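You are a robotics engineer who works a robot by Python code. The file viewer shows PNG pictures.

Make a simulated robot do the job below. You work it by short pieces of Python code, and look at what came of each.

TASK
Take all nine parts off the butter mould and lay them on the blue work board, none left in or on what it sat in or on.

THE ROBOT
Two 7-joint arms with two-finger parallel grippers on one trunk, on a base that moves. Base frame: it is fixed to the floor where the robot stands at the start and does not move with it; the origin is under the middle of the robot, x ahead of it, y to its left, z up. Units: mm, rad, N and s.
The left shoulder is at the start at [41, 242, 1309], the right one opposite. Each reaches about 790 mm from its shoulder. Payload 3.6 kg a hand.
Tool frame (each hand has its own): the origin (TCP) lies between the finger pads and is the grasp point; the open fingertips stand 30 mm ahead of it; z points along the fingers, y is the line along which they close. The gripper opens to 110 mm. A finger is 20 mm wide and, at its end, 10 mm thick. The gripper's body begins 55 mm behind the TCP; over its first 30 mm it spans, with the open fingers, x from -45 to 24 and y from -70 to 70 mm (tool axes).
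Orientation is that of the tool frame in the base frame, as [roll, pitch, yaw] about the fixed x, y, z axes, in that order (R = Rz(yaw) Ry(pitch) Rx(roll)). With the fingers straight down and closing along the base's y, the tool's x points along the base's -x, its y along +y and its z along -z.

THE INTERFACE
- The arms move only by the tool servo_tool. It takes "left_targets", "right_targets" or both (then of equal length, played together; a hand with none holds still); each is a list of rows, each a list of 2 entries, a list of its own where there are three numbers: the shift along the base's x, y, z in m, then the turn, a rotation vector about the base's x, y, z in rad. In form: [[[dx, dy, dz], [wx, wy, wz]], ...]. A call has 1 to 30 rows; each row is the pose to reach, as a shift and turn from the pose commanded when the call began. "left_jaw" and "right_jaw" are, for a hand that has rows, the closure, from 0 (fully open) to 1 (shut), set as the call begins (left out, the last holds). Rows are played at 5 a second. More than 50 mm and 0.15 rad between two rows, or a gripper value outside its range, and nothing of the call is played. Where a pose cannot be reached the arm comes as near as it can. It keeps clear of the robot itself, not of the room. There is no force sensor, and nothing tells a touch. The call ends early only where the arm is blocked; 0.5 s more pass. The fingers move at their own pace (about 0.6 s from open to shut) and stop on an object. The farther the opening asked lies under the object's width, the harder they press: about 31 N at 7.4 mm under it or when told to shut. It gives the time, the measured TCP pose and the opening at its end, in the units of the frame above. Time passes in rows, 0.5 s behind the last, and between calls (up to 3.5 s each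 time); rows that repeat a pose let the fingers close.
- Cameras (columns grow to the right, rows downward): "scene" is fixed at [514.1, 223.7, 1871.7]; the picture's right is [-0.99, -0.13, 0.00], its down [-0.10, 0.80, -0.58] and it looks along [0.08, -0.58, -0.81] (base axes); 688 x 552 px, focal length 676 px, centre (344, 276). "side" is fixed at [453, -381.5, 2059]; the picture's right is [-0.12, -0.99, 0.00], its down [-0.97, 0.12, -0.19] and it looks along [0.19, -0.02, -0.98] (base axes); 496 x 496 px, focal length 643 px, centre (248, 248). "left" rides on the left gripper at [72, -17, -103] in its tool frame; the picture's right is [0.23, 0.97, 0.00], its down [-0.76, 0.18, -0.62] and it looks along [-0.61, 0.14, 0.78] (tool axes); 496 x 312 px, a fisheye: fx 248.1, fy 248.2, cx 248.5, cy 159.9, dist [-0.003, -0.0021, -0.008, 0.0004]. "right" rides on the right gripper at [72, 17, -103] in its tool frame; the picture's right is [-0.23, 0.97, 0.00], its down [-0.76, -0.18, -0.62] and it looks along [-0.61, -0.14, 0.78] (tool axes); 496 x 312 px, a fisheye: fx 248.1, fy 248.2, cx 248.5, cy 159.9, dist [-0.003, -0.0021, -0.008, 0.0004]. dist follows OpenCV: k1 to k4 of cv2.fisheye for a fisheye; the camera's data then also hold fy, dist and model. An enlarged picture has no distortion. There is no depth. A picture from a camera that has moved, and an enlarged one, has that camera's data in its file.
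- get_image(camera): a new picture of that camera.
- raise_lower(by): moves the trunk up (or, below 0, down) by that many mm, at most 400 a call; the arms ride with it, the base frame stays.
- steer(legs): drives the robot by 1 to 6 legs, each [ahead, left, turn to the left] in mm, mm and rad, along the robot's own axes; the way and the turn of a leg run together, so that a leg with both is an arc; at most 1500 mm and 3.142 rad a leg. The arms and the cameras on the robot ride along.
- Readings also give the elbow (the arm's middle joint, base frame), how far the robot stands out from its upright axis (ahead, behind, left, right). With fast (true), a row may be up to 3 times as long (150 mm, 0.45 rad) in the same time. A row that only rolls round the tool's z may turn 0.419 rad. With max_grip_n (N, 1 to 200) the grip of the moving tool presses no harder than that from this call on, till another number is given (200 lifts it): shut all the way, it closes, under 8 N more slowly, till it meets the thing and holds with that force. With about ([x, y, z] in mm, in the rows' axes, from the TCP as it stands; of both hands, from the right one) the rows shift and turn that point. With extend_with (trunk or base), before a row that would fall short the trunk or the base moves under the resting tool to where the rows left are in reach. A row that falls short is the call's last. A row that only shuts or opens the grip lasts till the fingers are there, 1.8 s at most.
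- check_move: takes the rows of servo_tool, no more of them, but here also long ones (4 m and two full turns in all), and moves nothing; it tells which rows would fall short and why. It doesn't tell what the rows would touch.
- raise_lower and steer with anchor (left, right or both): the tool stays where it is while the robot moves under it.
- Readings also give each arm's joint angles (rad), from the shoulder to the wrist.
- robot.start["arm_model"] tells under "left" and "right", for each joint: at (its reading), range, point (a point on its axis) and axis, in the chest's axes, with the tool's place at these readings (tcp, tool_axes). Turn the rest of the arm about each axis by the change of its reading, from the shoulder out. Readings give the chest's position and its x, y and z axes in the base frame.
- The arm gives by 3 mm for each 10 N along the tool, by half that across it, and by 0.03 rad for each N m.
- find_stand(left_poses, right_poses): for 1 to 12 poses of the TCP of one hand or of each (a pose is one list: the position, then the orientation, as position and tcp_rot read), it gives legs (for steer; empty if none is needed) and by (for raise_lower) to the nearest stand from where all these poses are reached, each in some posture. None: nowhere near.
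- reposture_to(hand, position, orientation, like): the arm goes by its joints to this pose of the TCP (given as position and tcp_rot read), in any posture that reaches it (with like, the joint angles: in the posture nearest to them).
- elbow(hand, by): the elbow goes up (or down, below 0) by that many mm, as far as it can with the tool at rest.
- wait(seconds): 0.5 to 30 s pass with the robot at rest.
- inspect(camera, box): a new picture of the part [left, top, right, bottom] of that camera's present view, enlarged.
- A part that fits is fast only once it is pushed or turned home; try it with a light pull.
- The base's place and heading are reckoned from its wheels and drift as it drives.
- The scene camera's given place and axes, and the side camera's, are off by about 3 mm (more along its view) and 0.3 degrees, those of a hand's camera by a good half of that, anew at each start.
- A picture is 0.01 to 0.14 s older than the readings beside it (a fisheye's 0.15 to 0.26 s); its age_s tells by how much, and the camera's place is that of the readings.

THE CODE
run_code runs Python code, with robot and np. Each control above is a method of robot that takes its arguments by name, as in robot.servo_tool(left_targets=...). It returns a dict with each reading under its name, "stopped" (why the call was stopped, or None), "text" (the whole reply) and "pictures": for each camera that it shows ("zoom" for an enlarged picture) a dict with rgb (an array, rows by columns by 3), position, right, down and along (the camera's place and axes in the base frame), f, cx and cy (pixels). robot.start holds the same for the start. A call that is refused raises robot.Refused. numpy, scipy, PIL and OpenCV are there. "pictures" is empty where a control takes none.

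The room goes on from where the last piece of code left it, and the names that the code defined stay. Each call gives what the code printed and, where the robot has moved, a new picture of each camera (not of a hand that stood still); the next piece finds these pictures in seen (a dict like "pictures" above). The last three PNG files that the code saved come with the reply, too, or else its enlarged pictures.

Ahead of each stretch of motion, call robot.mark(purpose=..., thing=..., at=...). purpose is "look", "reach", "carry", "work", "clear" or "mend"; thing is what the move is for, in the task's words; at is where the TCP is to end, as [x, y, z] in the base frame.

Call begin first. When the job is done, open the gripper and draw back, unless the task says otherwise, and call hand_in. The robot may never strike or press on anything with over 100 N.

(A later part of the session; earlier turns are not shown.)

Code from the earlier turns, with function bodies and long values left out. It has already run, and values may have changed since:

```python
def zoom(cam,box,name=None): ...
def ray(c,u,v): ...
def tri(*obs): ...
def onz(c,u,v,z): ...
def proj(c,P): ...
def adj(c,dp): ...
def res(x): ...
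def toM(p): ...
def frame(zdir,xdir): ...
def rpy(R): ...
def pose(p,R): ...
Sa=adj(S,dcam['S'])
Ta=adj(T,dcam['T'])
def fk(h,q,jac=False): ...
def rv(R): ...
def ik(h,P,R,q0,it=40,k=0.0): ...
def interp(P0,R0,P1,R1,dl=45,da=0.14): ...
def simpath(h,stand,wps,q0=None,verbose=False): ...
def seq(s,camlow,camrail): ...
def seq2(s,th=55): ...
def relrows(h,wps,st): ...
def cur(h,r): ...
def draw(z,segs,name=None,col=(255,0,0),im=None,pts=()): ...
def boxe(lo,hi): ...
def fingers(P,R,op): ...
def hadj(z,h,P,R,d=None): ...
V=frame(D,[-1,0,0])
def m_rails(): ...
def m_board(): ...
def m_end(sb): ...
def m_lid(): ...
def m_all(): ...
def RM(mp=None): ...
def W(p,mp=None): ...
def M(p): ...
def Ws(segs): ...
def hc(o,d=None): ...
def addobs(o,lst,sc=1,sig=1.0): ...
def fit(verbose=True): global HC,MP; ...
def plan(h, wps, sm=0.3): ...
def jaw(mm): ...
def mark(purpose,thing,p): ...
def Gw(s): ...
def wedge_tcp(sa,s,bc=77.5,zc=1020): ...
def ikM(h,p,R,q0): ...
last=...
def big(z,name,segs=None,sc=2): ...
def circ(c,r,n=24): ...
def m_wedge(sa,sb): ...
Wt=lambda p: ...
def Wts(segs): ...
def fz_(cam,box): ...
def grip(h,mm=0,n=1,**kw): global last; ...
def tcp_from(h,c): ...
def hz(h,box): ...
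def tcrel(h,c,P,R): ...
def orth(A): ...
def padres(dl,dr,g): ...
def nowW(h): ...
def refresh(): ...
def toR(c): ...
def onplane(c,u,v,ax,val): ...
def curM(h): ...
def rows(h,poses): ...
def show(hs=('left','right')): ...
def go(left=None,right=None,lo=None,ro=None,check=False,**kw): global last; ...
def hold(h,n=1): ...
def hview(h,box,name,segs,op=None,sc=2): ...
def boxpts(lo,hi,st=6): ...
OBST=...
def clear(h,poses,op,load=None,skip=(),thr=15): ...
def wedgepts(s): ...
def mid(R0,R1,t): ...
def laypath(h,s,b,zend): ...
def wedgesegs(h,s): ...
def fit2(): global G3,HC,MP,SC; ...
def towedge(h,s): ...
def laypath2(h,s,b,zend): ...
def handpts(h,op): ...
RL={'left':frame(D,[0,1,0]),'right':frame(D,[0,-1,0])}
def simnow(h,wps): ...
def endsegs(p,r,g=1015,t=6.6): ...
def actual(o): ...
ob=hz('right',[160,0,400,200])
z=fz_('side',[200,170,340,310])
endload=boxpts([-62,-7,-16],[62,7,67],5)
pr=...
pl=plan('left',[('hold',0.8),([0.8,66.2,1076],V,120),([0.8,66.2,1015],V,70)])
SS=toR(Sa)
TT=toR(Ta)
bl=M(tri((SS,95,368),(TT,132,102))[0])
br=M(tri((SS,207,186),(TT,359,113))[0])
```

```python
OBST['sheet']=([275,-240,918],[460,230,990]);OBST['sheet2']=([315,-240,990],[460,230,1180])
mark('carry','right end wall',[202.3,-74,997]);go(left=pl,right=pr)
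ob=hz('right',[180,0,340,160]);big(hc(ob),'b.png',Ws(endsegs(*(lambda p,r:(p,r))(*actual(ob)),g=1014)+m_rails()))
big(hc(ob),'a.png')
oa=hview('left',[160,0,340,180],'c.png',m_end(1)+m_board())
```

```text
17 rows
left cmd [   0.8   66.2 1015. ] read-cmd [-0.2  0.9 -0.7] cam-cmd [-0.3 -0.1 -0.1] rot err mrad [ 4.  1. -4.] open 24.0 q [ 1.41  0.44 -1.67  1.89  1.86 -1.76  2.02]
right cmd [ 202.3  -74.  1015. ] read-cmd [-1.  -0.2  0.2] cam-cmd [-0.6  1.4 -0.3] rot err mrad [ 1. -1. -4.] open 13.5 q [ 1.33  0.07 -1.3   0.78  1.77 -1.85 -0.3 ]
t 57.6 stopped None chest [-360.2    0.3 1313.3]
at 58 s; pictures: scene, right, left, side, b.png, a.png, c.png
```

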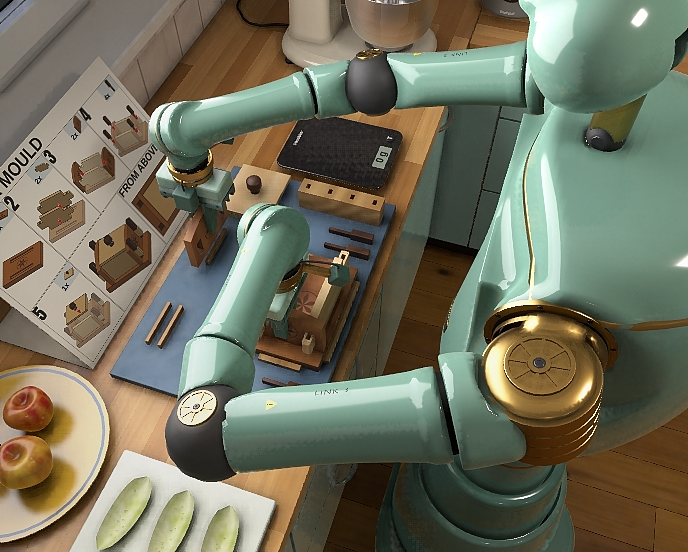

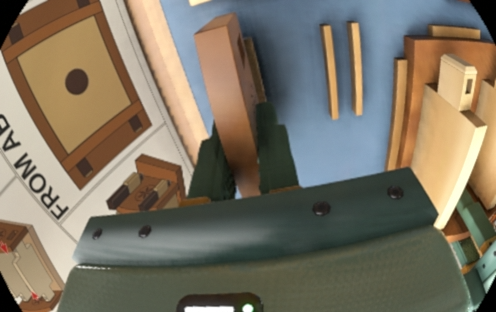

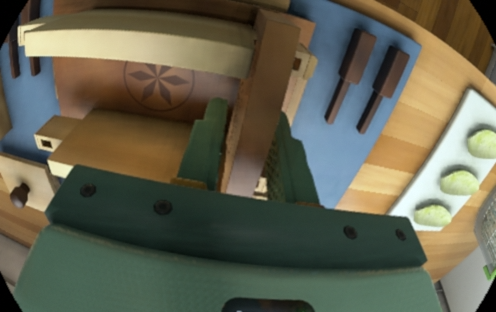

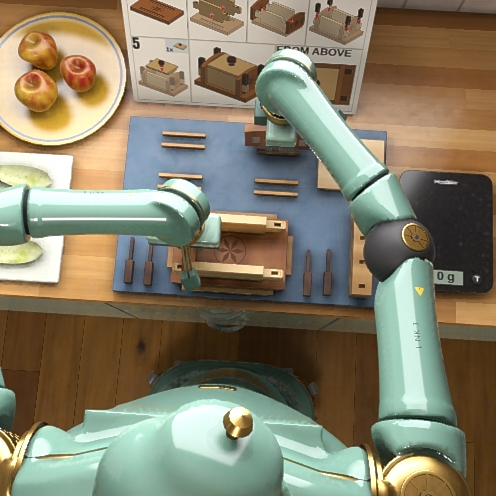

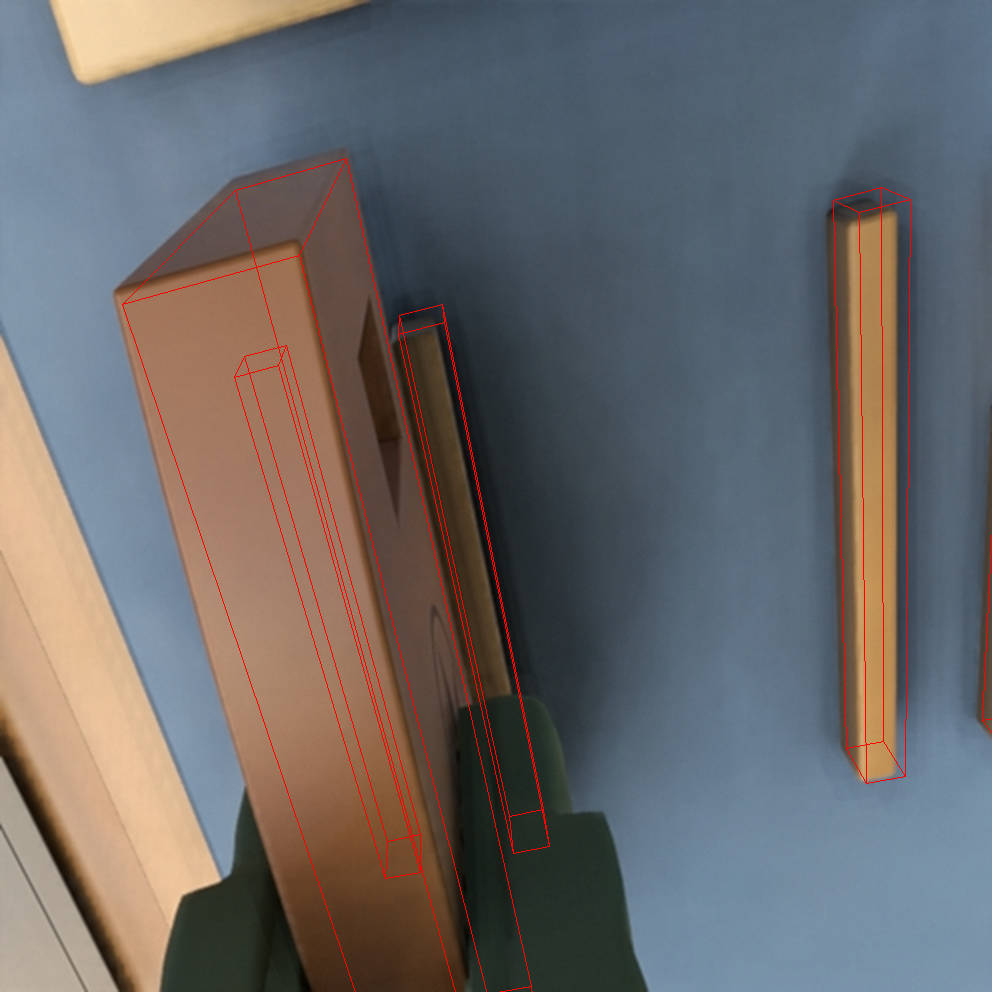

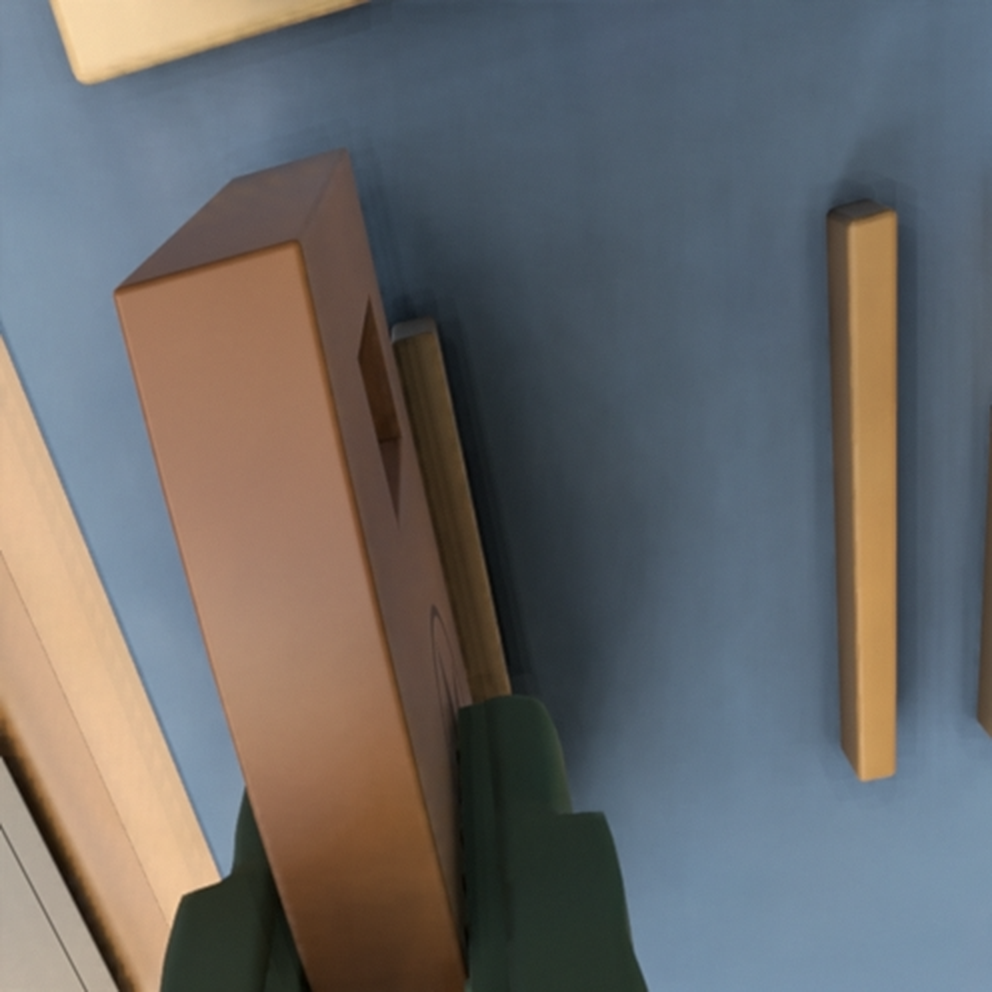

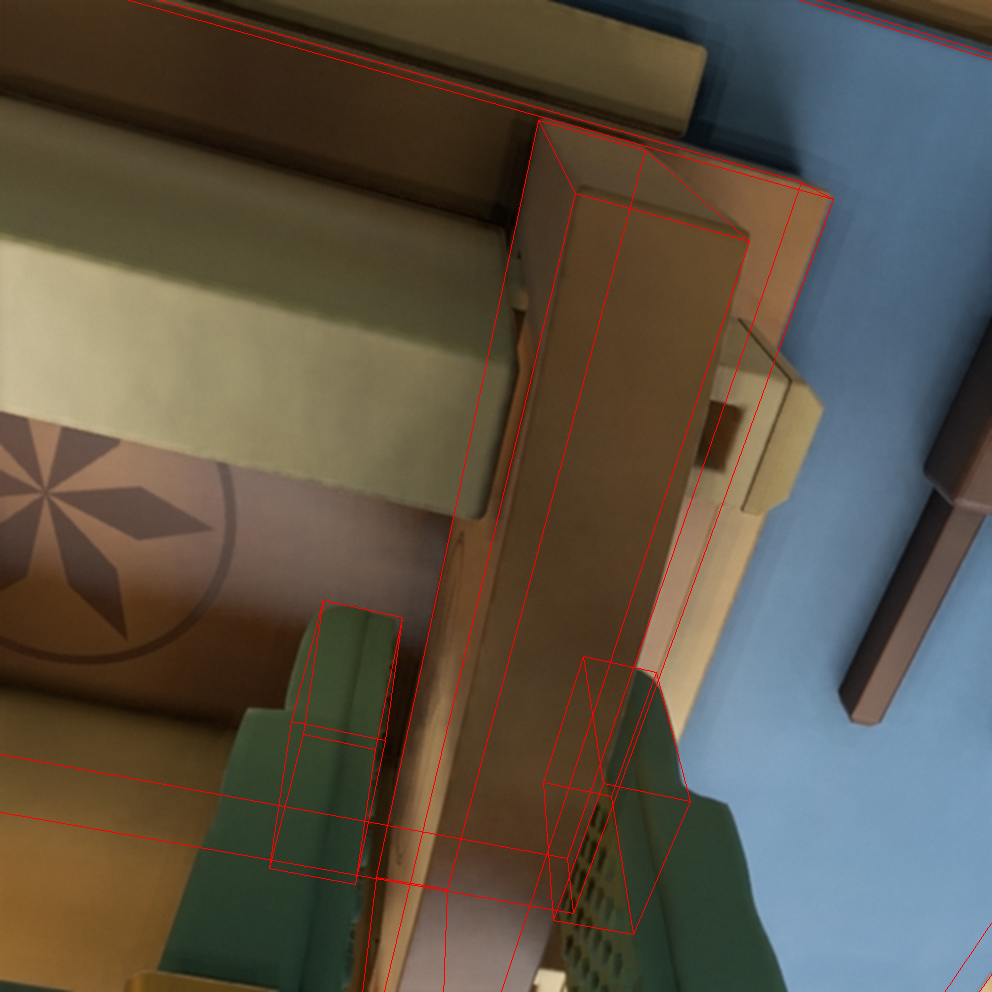

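```python
c=hc(ob);pz=actual(ob)[0];print(pz)
zb_=pz[2]-66
f=lambda L,z:[onplane(c,u/2,v/2,2,z).round(2) for u,v in L]
print('wall bottom',f([(346,149),(233,179),(390,330),(470,700)],zb_))
print('near rail top',f([(437,334),(511,694),(396,345)],941.6))
print('RN far rail',f([(847,220),(897,214),(862,781),(895,777)],941.6))
z=fz_('scene',[165,205,255,285]);big(z,'a.png',sc=1);big(z,'b.png',Wts(m_rails()+endsegs(*actual(ob),g=1014)),sc=1)
```

```text
[ 201.68  -72.62 1014.67]
wall bottom [array([ 194.75, -135.08,  948.67]), array([ 208.13, -135.31,  948.67]), array([ 194.4 , -116.1 ,  948.67]), array([194.87, -66.03, 948.67])]
near rail top [array([ 189.12, -113.04,  941.6 ]), array([189.05, -62.23, 941.6 ]), array([ 194.53, -113.01,  941.6 ])]
RN far rail [array([ 137.86, -113.73,  941.6 ]), array([ 131.95, -112.98,  941.6 ]), array([137.1 , -34.63, 941.6 ]), array([131.97, -34.16, 941.6 ])]
at 58 s; pictures: a.png, b.png
```

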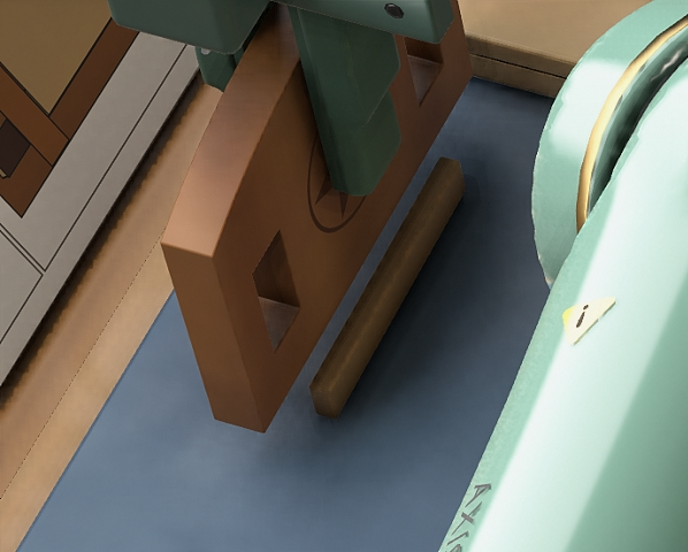

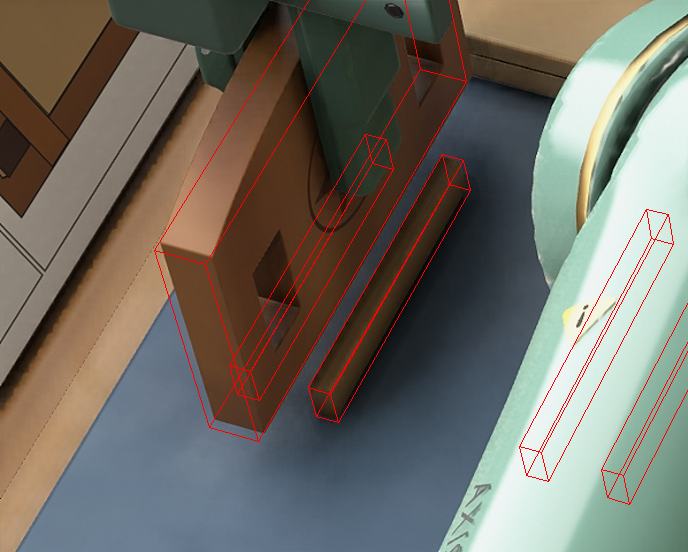

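```python
mark('carry','right end wall',[203.7,-74,996])
go(right=plan('right',[([203.7,-74,1012],RL['right'],20),([203.7,-74,995.8],RL['right'],22)]),left=[(np.array([0.8,66.6,1015]),V)],lo=0)
ob=hz('right',[180,0,340,160]);big(hc(ob),'b.png',Ws(m_rails()))
z=fz_('scene',[165,205,255,285]);big(z,'a.png',sc=1)
```

```text
7 rows
left cmd [   0.8   66.6 1015. ] read-cmd [-0.2 -0.  -0.7] cam-cmd [-1.4  0.6 -0. ] rot err mrad [ 4.  3. -4.] open 13.5 q [ 1.41  0.44 -1.67  1.89  1.86 -1.76  2.02]
right cmd [203.7 -74.  995.8] read-cmd [-0.7  0.2 -0.8] cam-cmd [-0.6  0.8  1. ] rot err mrad [ 2. -2. -4.] open 13.5 q [ 1.31  0.04 -1.3   0.72  1.73 -1.8  -0.35]
t 59.7 stopped None chest [-360.3    0.4 1313.4]
at 60 s; pictures: scene, right, left, side, b.png, a.png
```

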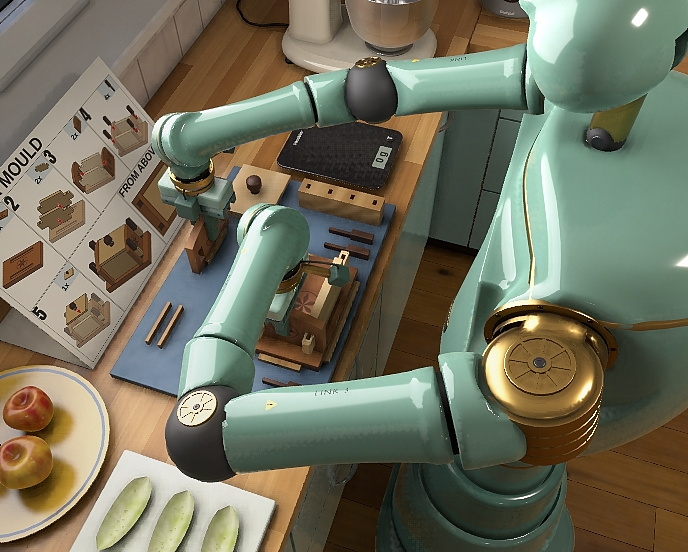

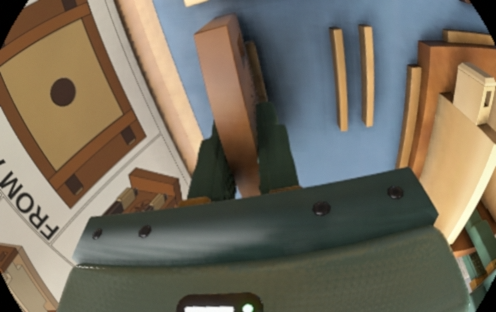

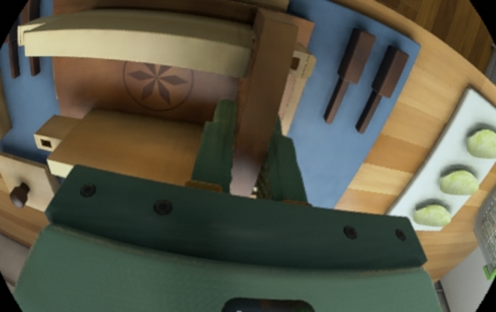

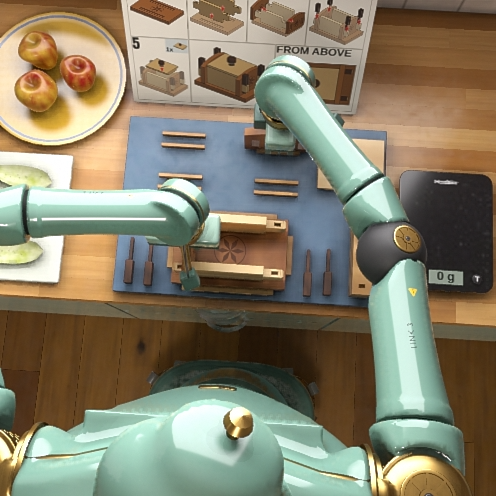

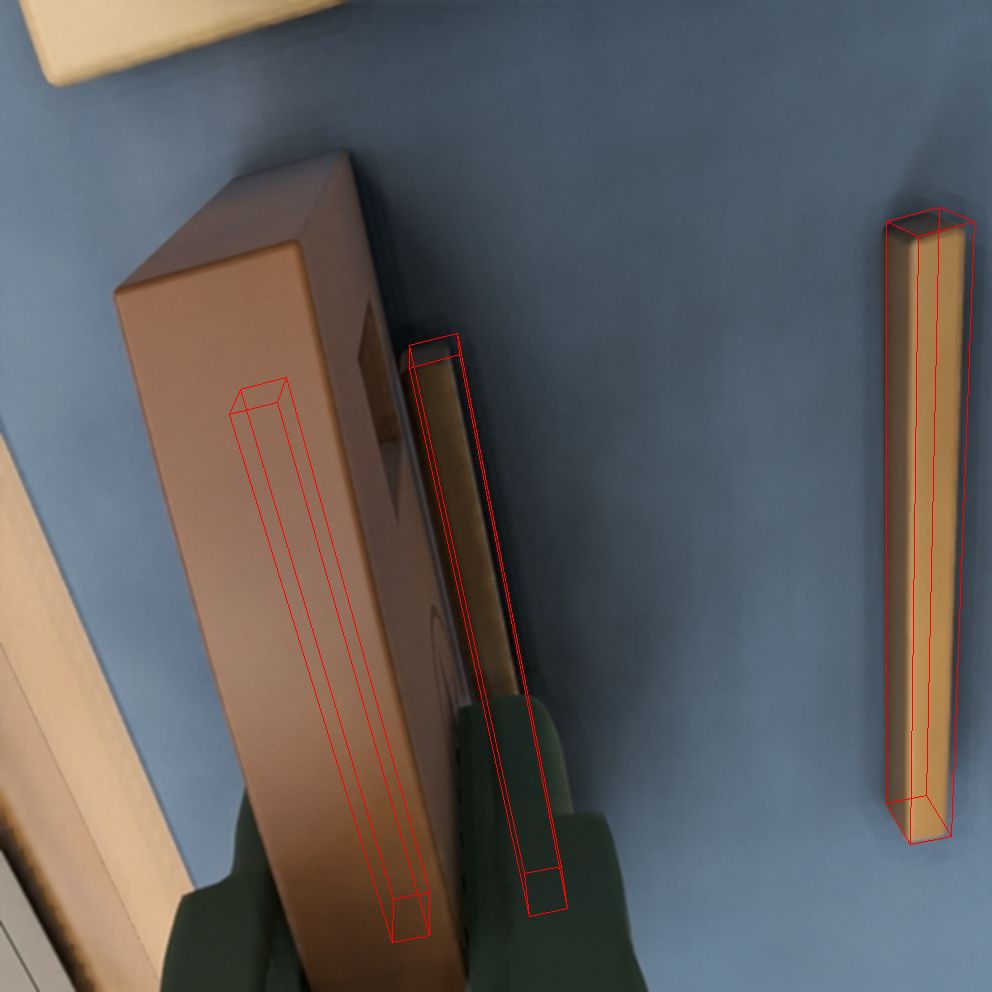

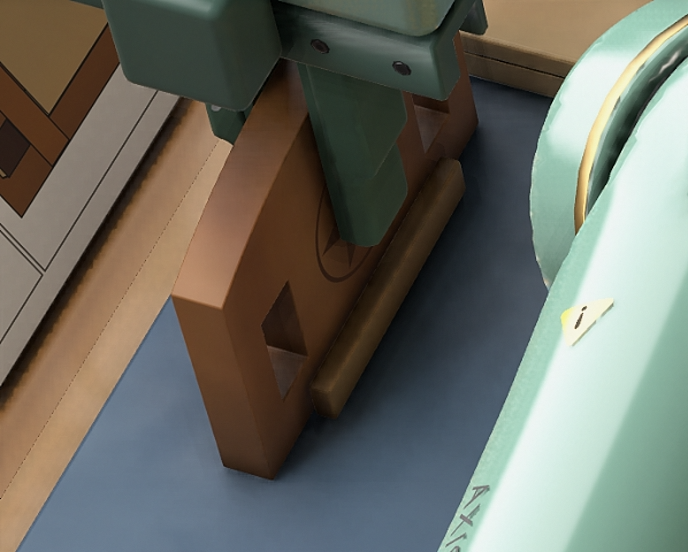

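```python
OBST['endRF']=([195,-136,930],[210,-12,1012])
mark('clear','right end wall',[60,-290,1120]);go(right=hold('right'),ro=34)
pr=plan('right',[([203.7,-74,1065],RL['right'],90),([70,-290,1120],mid(RL['right'],V,.4),200)])
pl=plan('left',[([0.8,77,1015.2],V,22),([0.8,109,1015.4],V,40)])
clear('right',pr,34)
mark('work','left end wall',[0.8,109,1015.4]);go(left=pl,right=pr)
oa=hz('left',[100,0,340,200]);big(hc(oa),'b.png',Ws(endsegs(*actual(oa))+m_board()))
z=fz_('side',[140,110,340,310]);big(z,'c.png',sc=2)
```

```text
1 rows
right cmd [203.7 -74.  995.8] read-cmd [ 0.3 -0.2 -0.3] cam-cmd [-0.8  0.3  0.4] rot err mrad [ 2. -2. -4.] open 33.7 q [ 1.31  0.04 -1.3   0.72  1.73 -1.8  -0.36]
t 60.2 stopped None chest [-360.3    0.5 1313.4]
right close: {('finger', 'endRF'): (8.3, 0.03)}
12 rows
left cmd [   0.8  109.  1015.4] read-cmd [ 1.5  0.8 -1.7] cam-cmd [ 0.2  1.4 -0.6] rot err mrad [ 4.  1. -4.] open 13.5 q [ 1.41  0.57 -1.67  1.97  1.85 -1.74  1.96]
right cmd [  70. -290. 1120.] read-cmd [ 0.5  0.3 -0.2] cam-cmd [ 0.4  1.4 -1.3] rot err mrad [2. 1. 1.] open 33.7 q [ 1.44  0.97 -1.33  1.83  2.18 -2.06  0.59]
t 63.6 stopped None chest [-360.2    0.3 1313.3]
at 64 s; pictures: scene, right, left, side, b.png, c.png
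```

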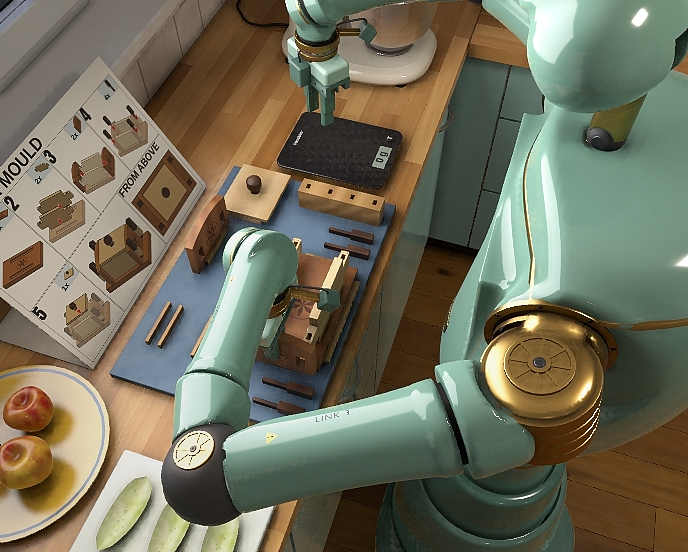

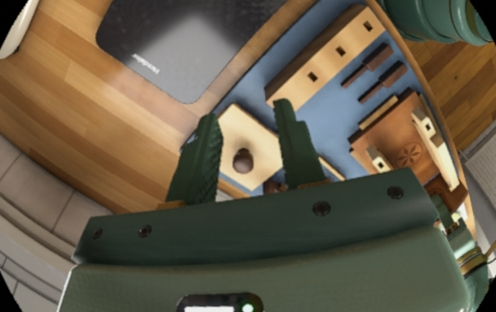

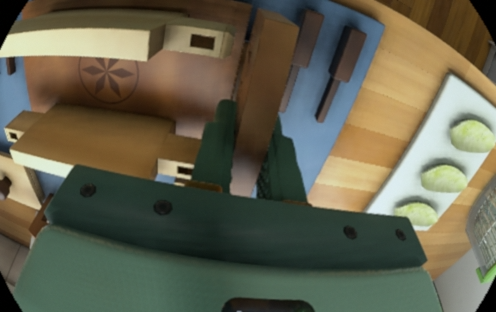

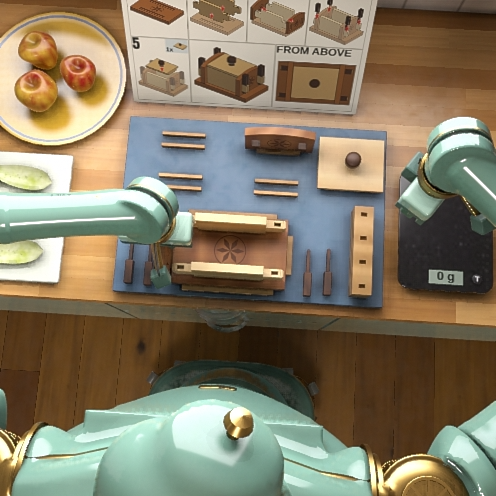

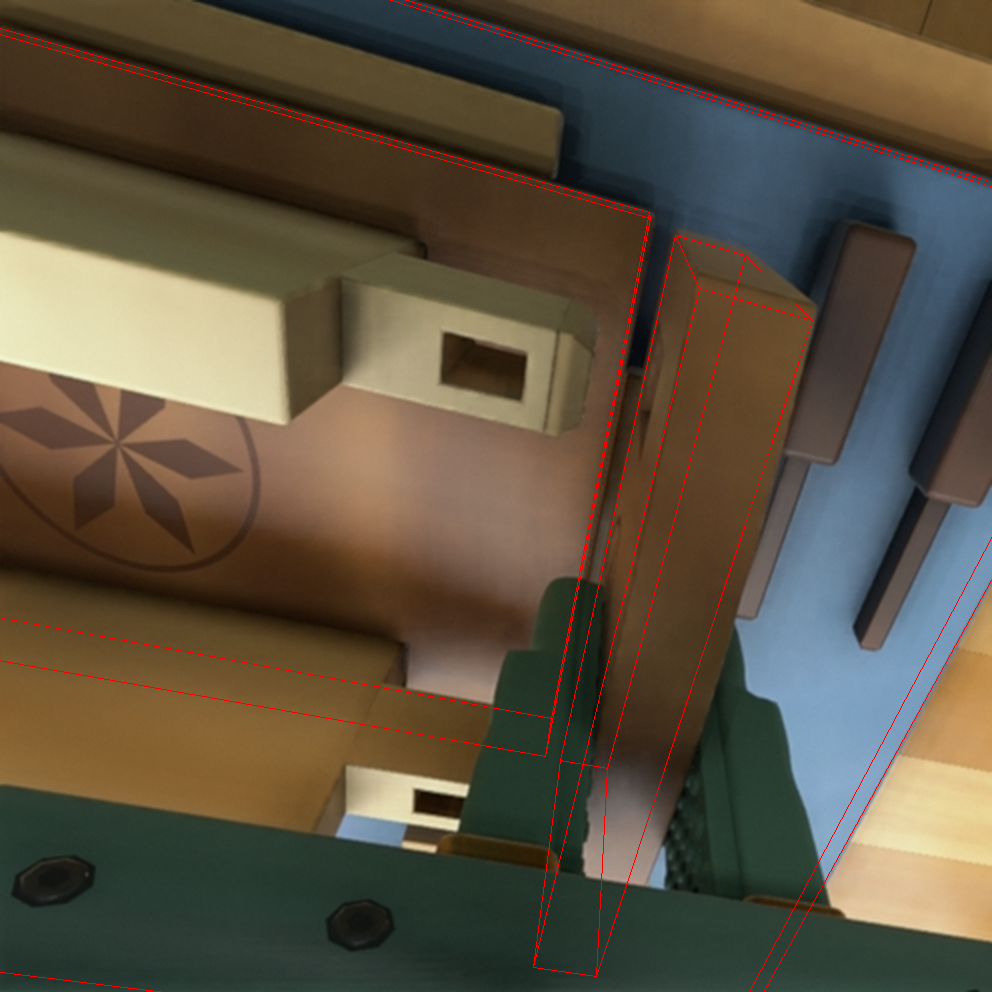

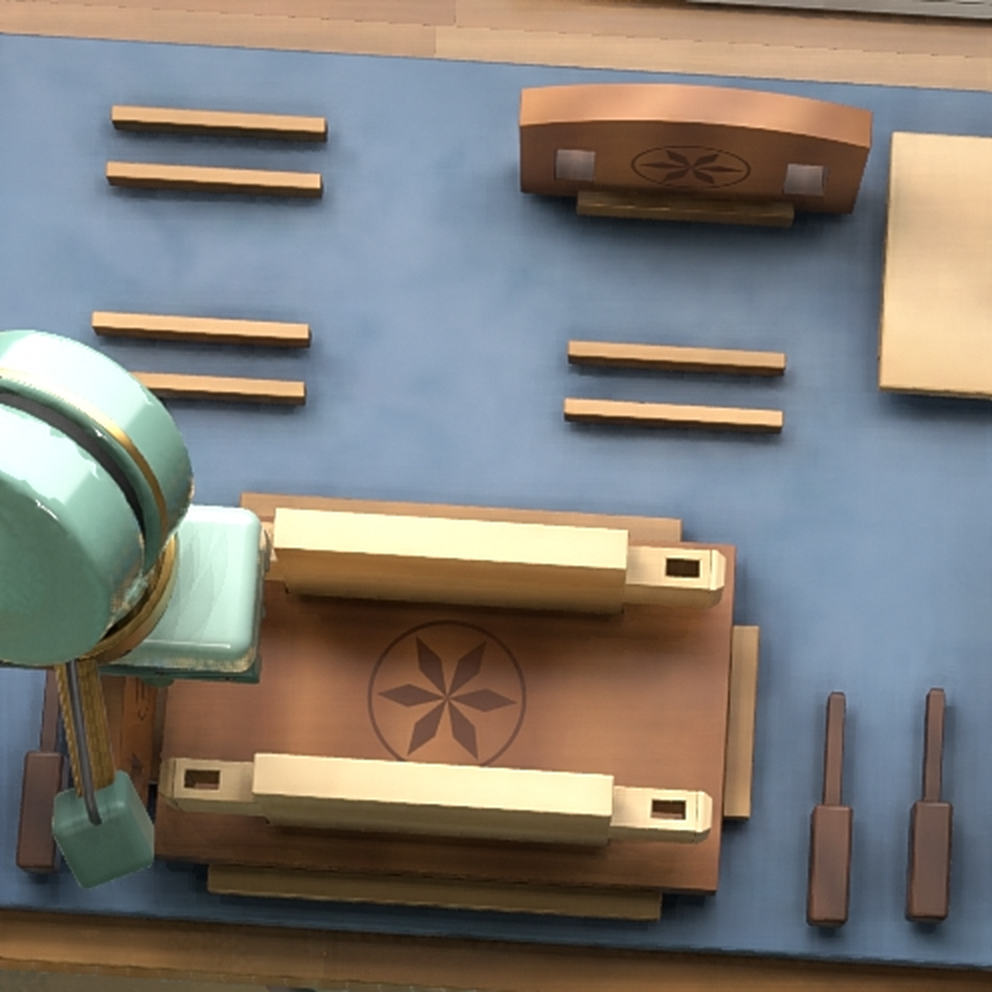

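```python
del OBST['endL']
pl=plan('left',[([30,117,1048],V,150),([118,100,1050],mid(V,RL['left'],.42),170,0.72),([125,0,1046],mid(V,RL['left'],.9),170,0.72),([123.8,-72,1034],RL['left'],170,0.72),([123.8,-74,1015],RL['left'],60)])
clear('left',pl,13.5,endload,thr=20);go(left=pl,check=True)
```

```text
left close: {('load', 'base'): (4.1, 0.0), ('load', 'tenF'): (6.9, 0.0), ('load', 'tenN'): (6.9, 0.0), ('load', 'w2L'): (16.9, 0.0), ('finger', 'tenF'): (9.7, 0.07), ('load', 'lid'): (11.2, 1.0), ('load', 'rRN1'): (6.0, 1.0), ('load', 'rRN2'): (6.4, 1.0), ('load', 'board'): (18.0, 1.0)}
17 rows: every row is in reach
at 64 s; pictures: scene, side
```

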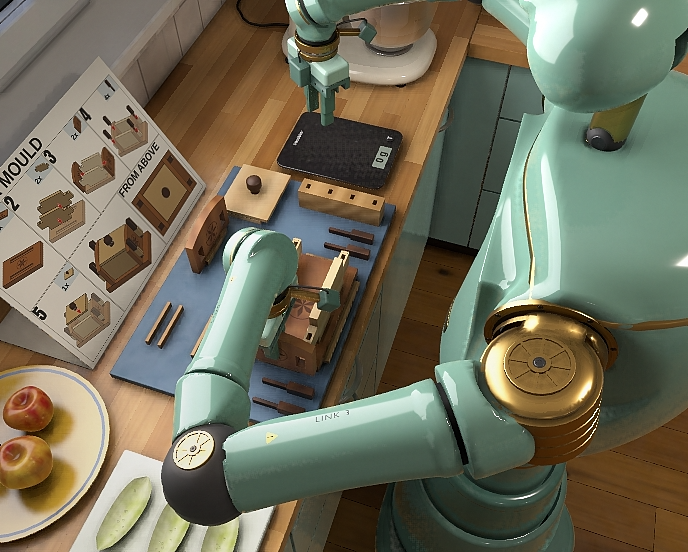

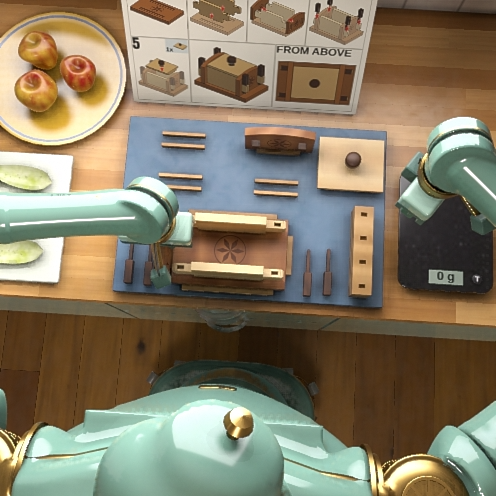

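```python
mark('carry','left end wall',[123.8,-74,996]);go(left=pl)
oa=hz('left',[160,0,320,160]);big(hc(oa),'b.png',Ws(endsegs(*actual(oa),g=1014.4)+m_rails()));big(hc(oa),'a.png')
z=fz_('scene',[205,205,295,285]);big(z,'c.png',sc=1)
```

```text
17 rows
left cmd [ 123.8  -74.  1015. ] read-cmd [-1.2  0.8  0.4] cam-cmd [-0.6  0.2  0. ] rot err mrad [ 0. -2. -2.] open 13.5 q [ 1.33 -0.18 -1.41  0.85  1.8  -1.85  0.04]
t 67.3 stopped None chest [-360.2    0.2 1313.3]
at 67 s; pictures: scene, left, side, b.png, a.png, c.png
```

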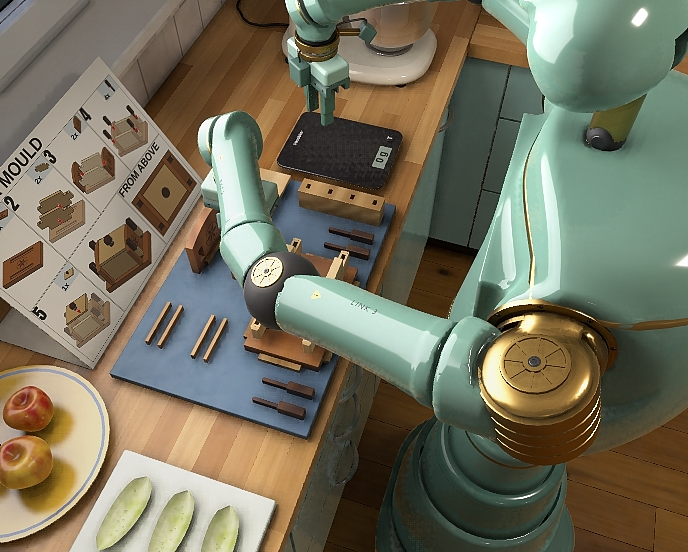

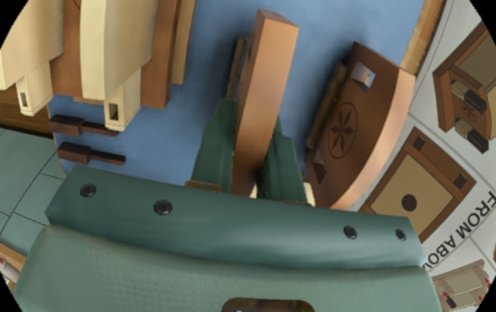

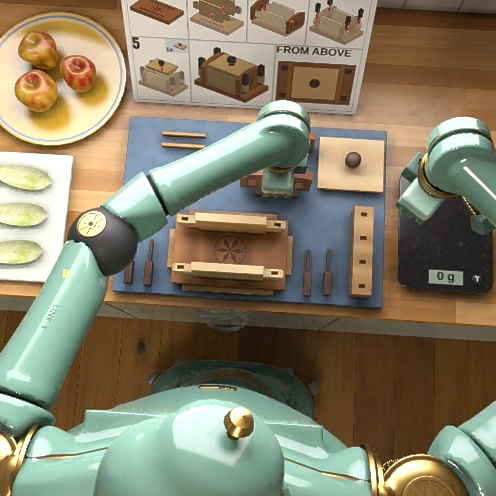

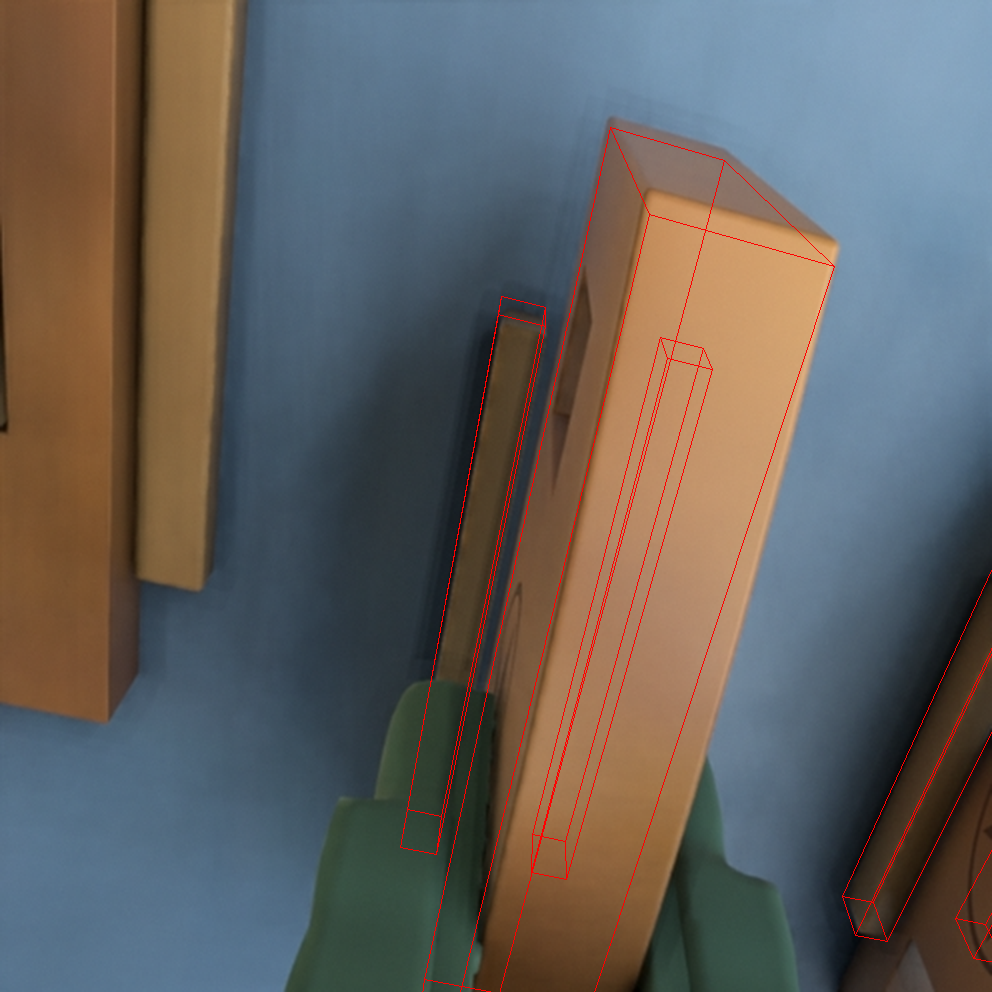

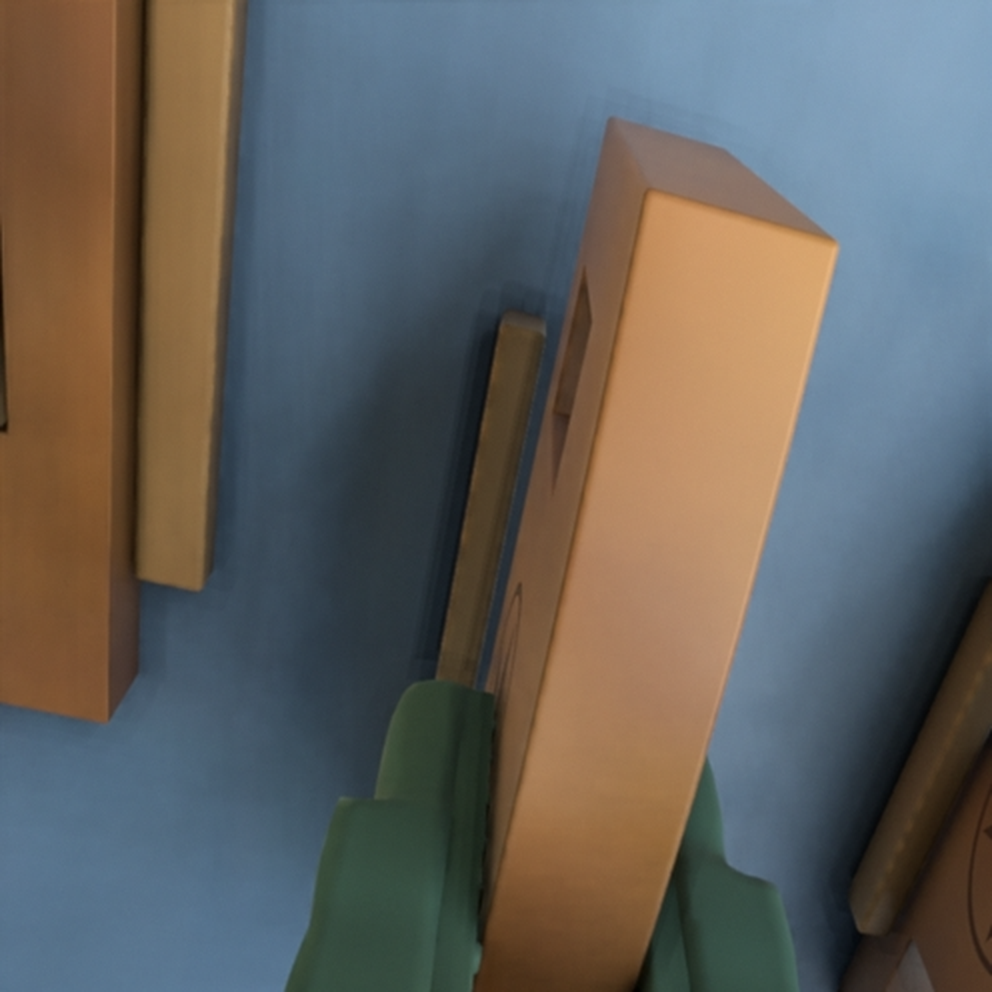

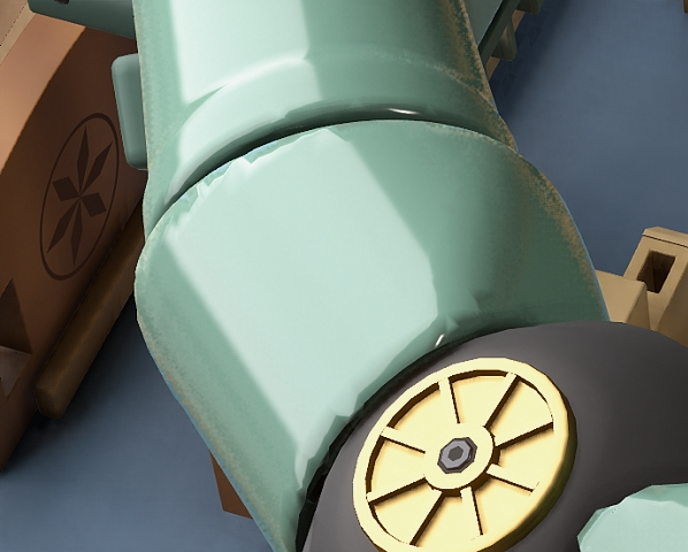

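```python
go(left=plan('left',[([123.3,-74,1012],RL['left'],22),([123.3,-74,996.0],RL['left'],22)]))
oa=hz('left',[160,0,320,160]);big(hc(oa),'a.png',Ws(m_rails()))
z=fz_('side',[140,130,340,330]);big(z,'c.png',sc=2)
zz=toR(z)
```

```text
6 rows
left cmd [123.3 -74.  996. ] read-cmd [-0.5  1.2  1. ] cam-cmd [-1.   0.5  1. ] rot err mrad [ 1. -1. -1.] open 13.5 q [ 1.3  -0.2  -1.42  0.81  1.75 -1.81 -0.01]
t 68.7 stopped None chest [-360.3   -0.  1313.4]
at 69 s; pictures: scene, left, side, a.png, c.png
```

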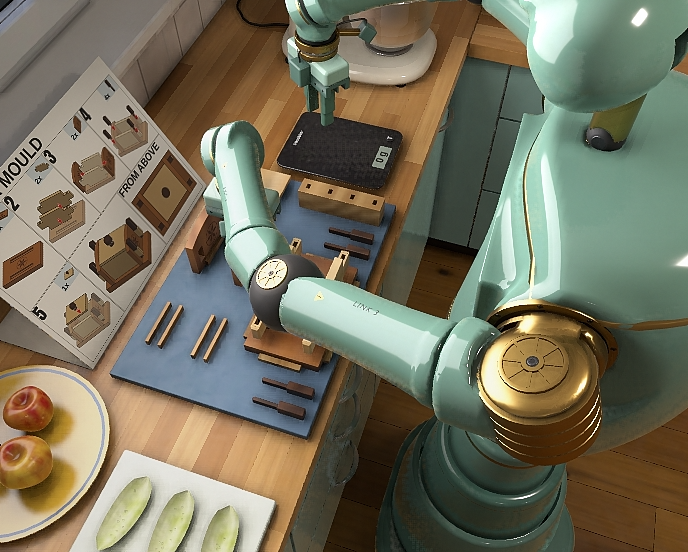

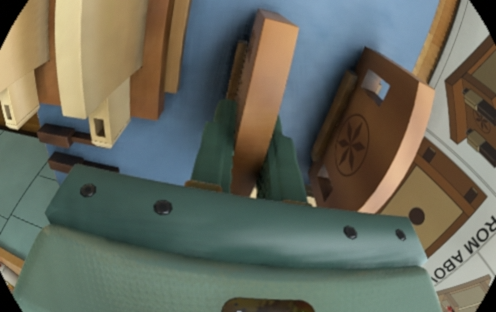

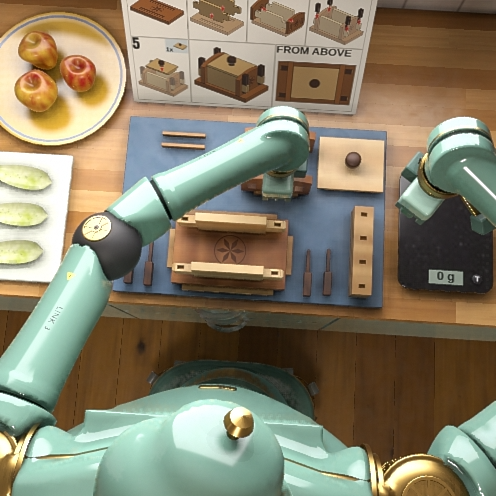

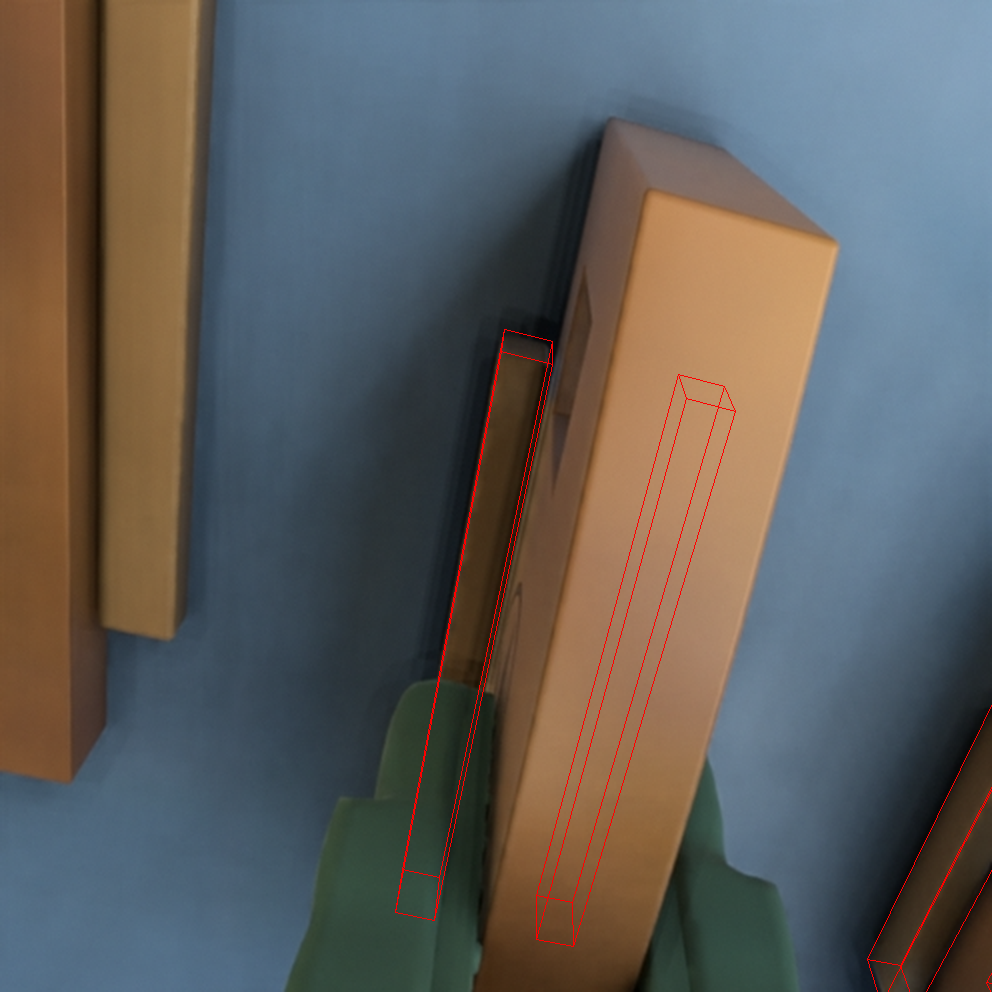

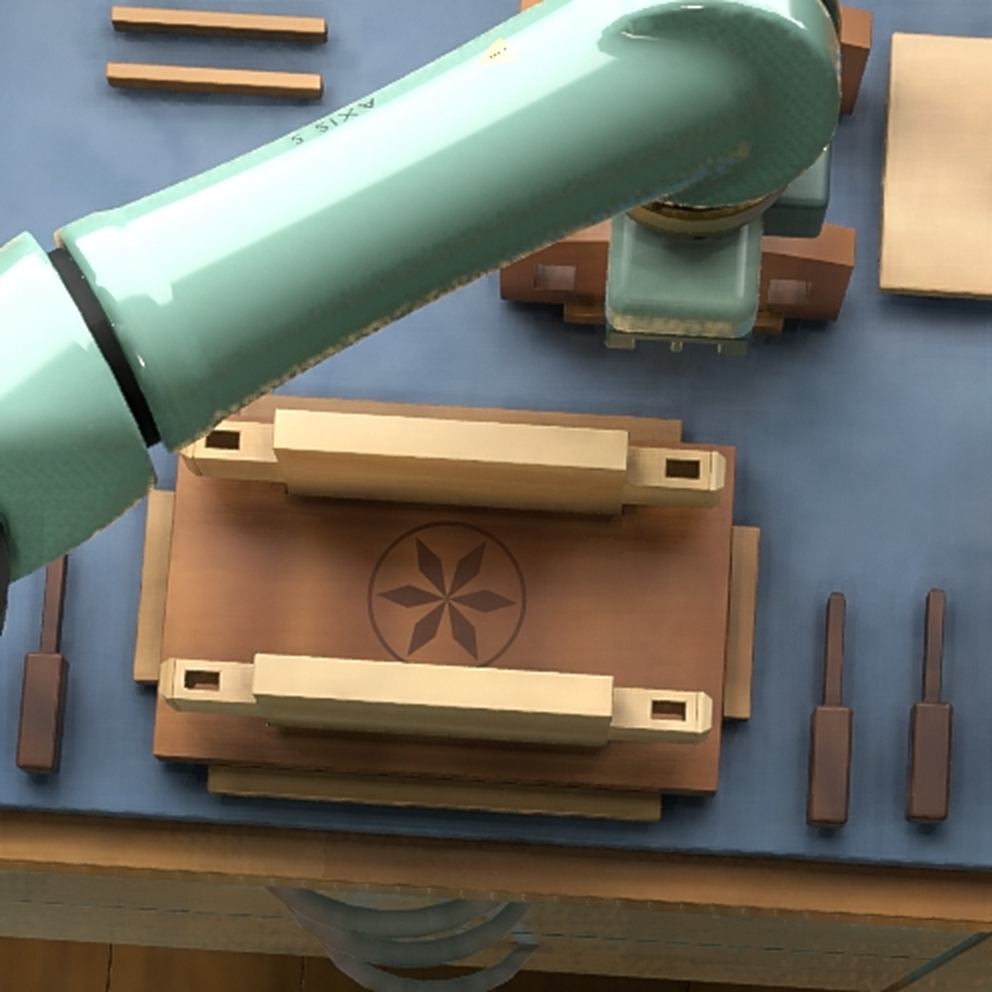

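```python
print([onplane(zz,u/2,v/2,2,1018).round(1) for u,v in[(276,409),(628,432),(626,472),(274,449),(255,654),(612,676),(611,718),(253,695)]])
OBST['endRN']=([116,-136,930],[130,-12,1012])
mark('clear','left end wall',[123.3,-74,1058]);go(left=hold('left'),lo=30)
pl=plan('left',[([123.3,-74,1060],RL['left'],100),([80,-35,1074],RL['left'],150),([42.6,-0.5,1068],RL['left'],130),([42.6,-0.5,1015],RL['left'],75)])
clear('left',pl,30)
mark('reach','far side wall',pl[-1][0]);go(left=pl)
def sidesegs(a):return boxe([a-6.7,-59.5,948],[a+6.7,59.5,1018])+boxe([a-6.7,-96,967],[a+6.7,96,997])
oa=hview('left',[160,0,340,180],'a.png',sidesegs(41.7)+m_board())
```

```text
[array([  47.8,   59.1, 1018. ]), array([  47.5,  -59.5, 1018. ]), array([  33.7,  -59.7, 1018. ]), array([  34. ,   58.7, 1018. ]), array([ -35.9,   59.4, 1018. ]), array([ -35.7,  -59.2, 1018. ]), array([ -49.7,  -59.7, 1018. ]), array([ -49.7,   58.9, 1018. ])]
1 rows
left cmd [123.3 -74.  996. ] read-cmd [-2.2  1.2 -0.6] cam-cmd [-0.7  1.5  1. ] rot err mrad [ 1. -0. -3.] open 29.8 q [ 1.3  -0.2  -1.42  0.81  1.75 -1.81 -0.01]
t 69.2 stopped None chest [-360.2    0.2 1313.3]
left close: {('finger', 'endRN'): (7.7, 0.0), ('finger', 'sideF'): (7.4, 1.0), ('finger', 'tenF'): (7.4, 1.0)}
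13 rows
left cmd [  42.6   -0.5 1015. ] read-cmd [-0.2  0.4 -0.4] cam-cmd [ 0.9  0.8 -0.3] rot err mrad [ 2.  1. -1.] open 29.8 q [ 1.28  0.2  -1.48  1.57  1.86 -1.94  0.41]
t 72.2 stopped None chest [-360.3    0.4 1313.4]
at 72 s; pictures: scene, left, side, a.png
```

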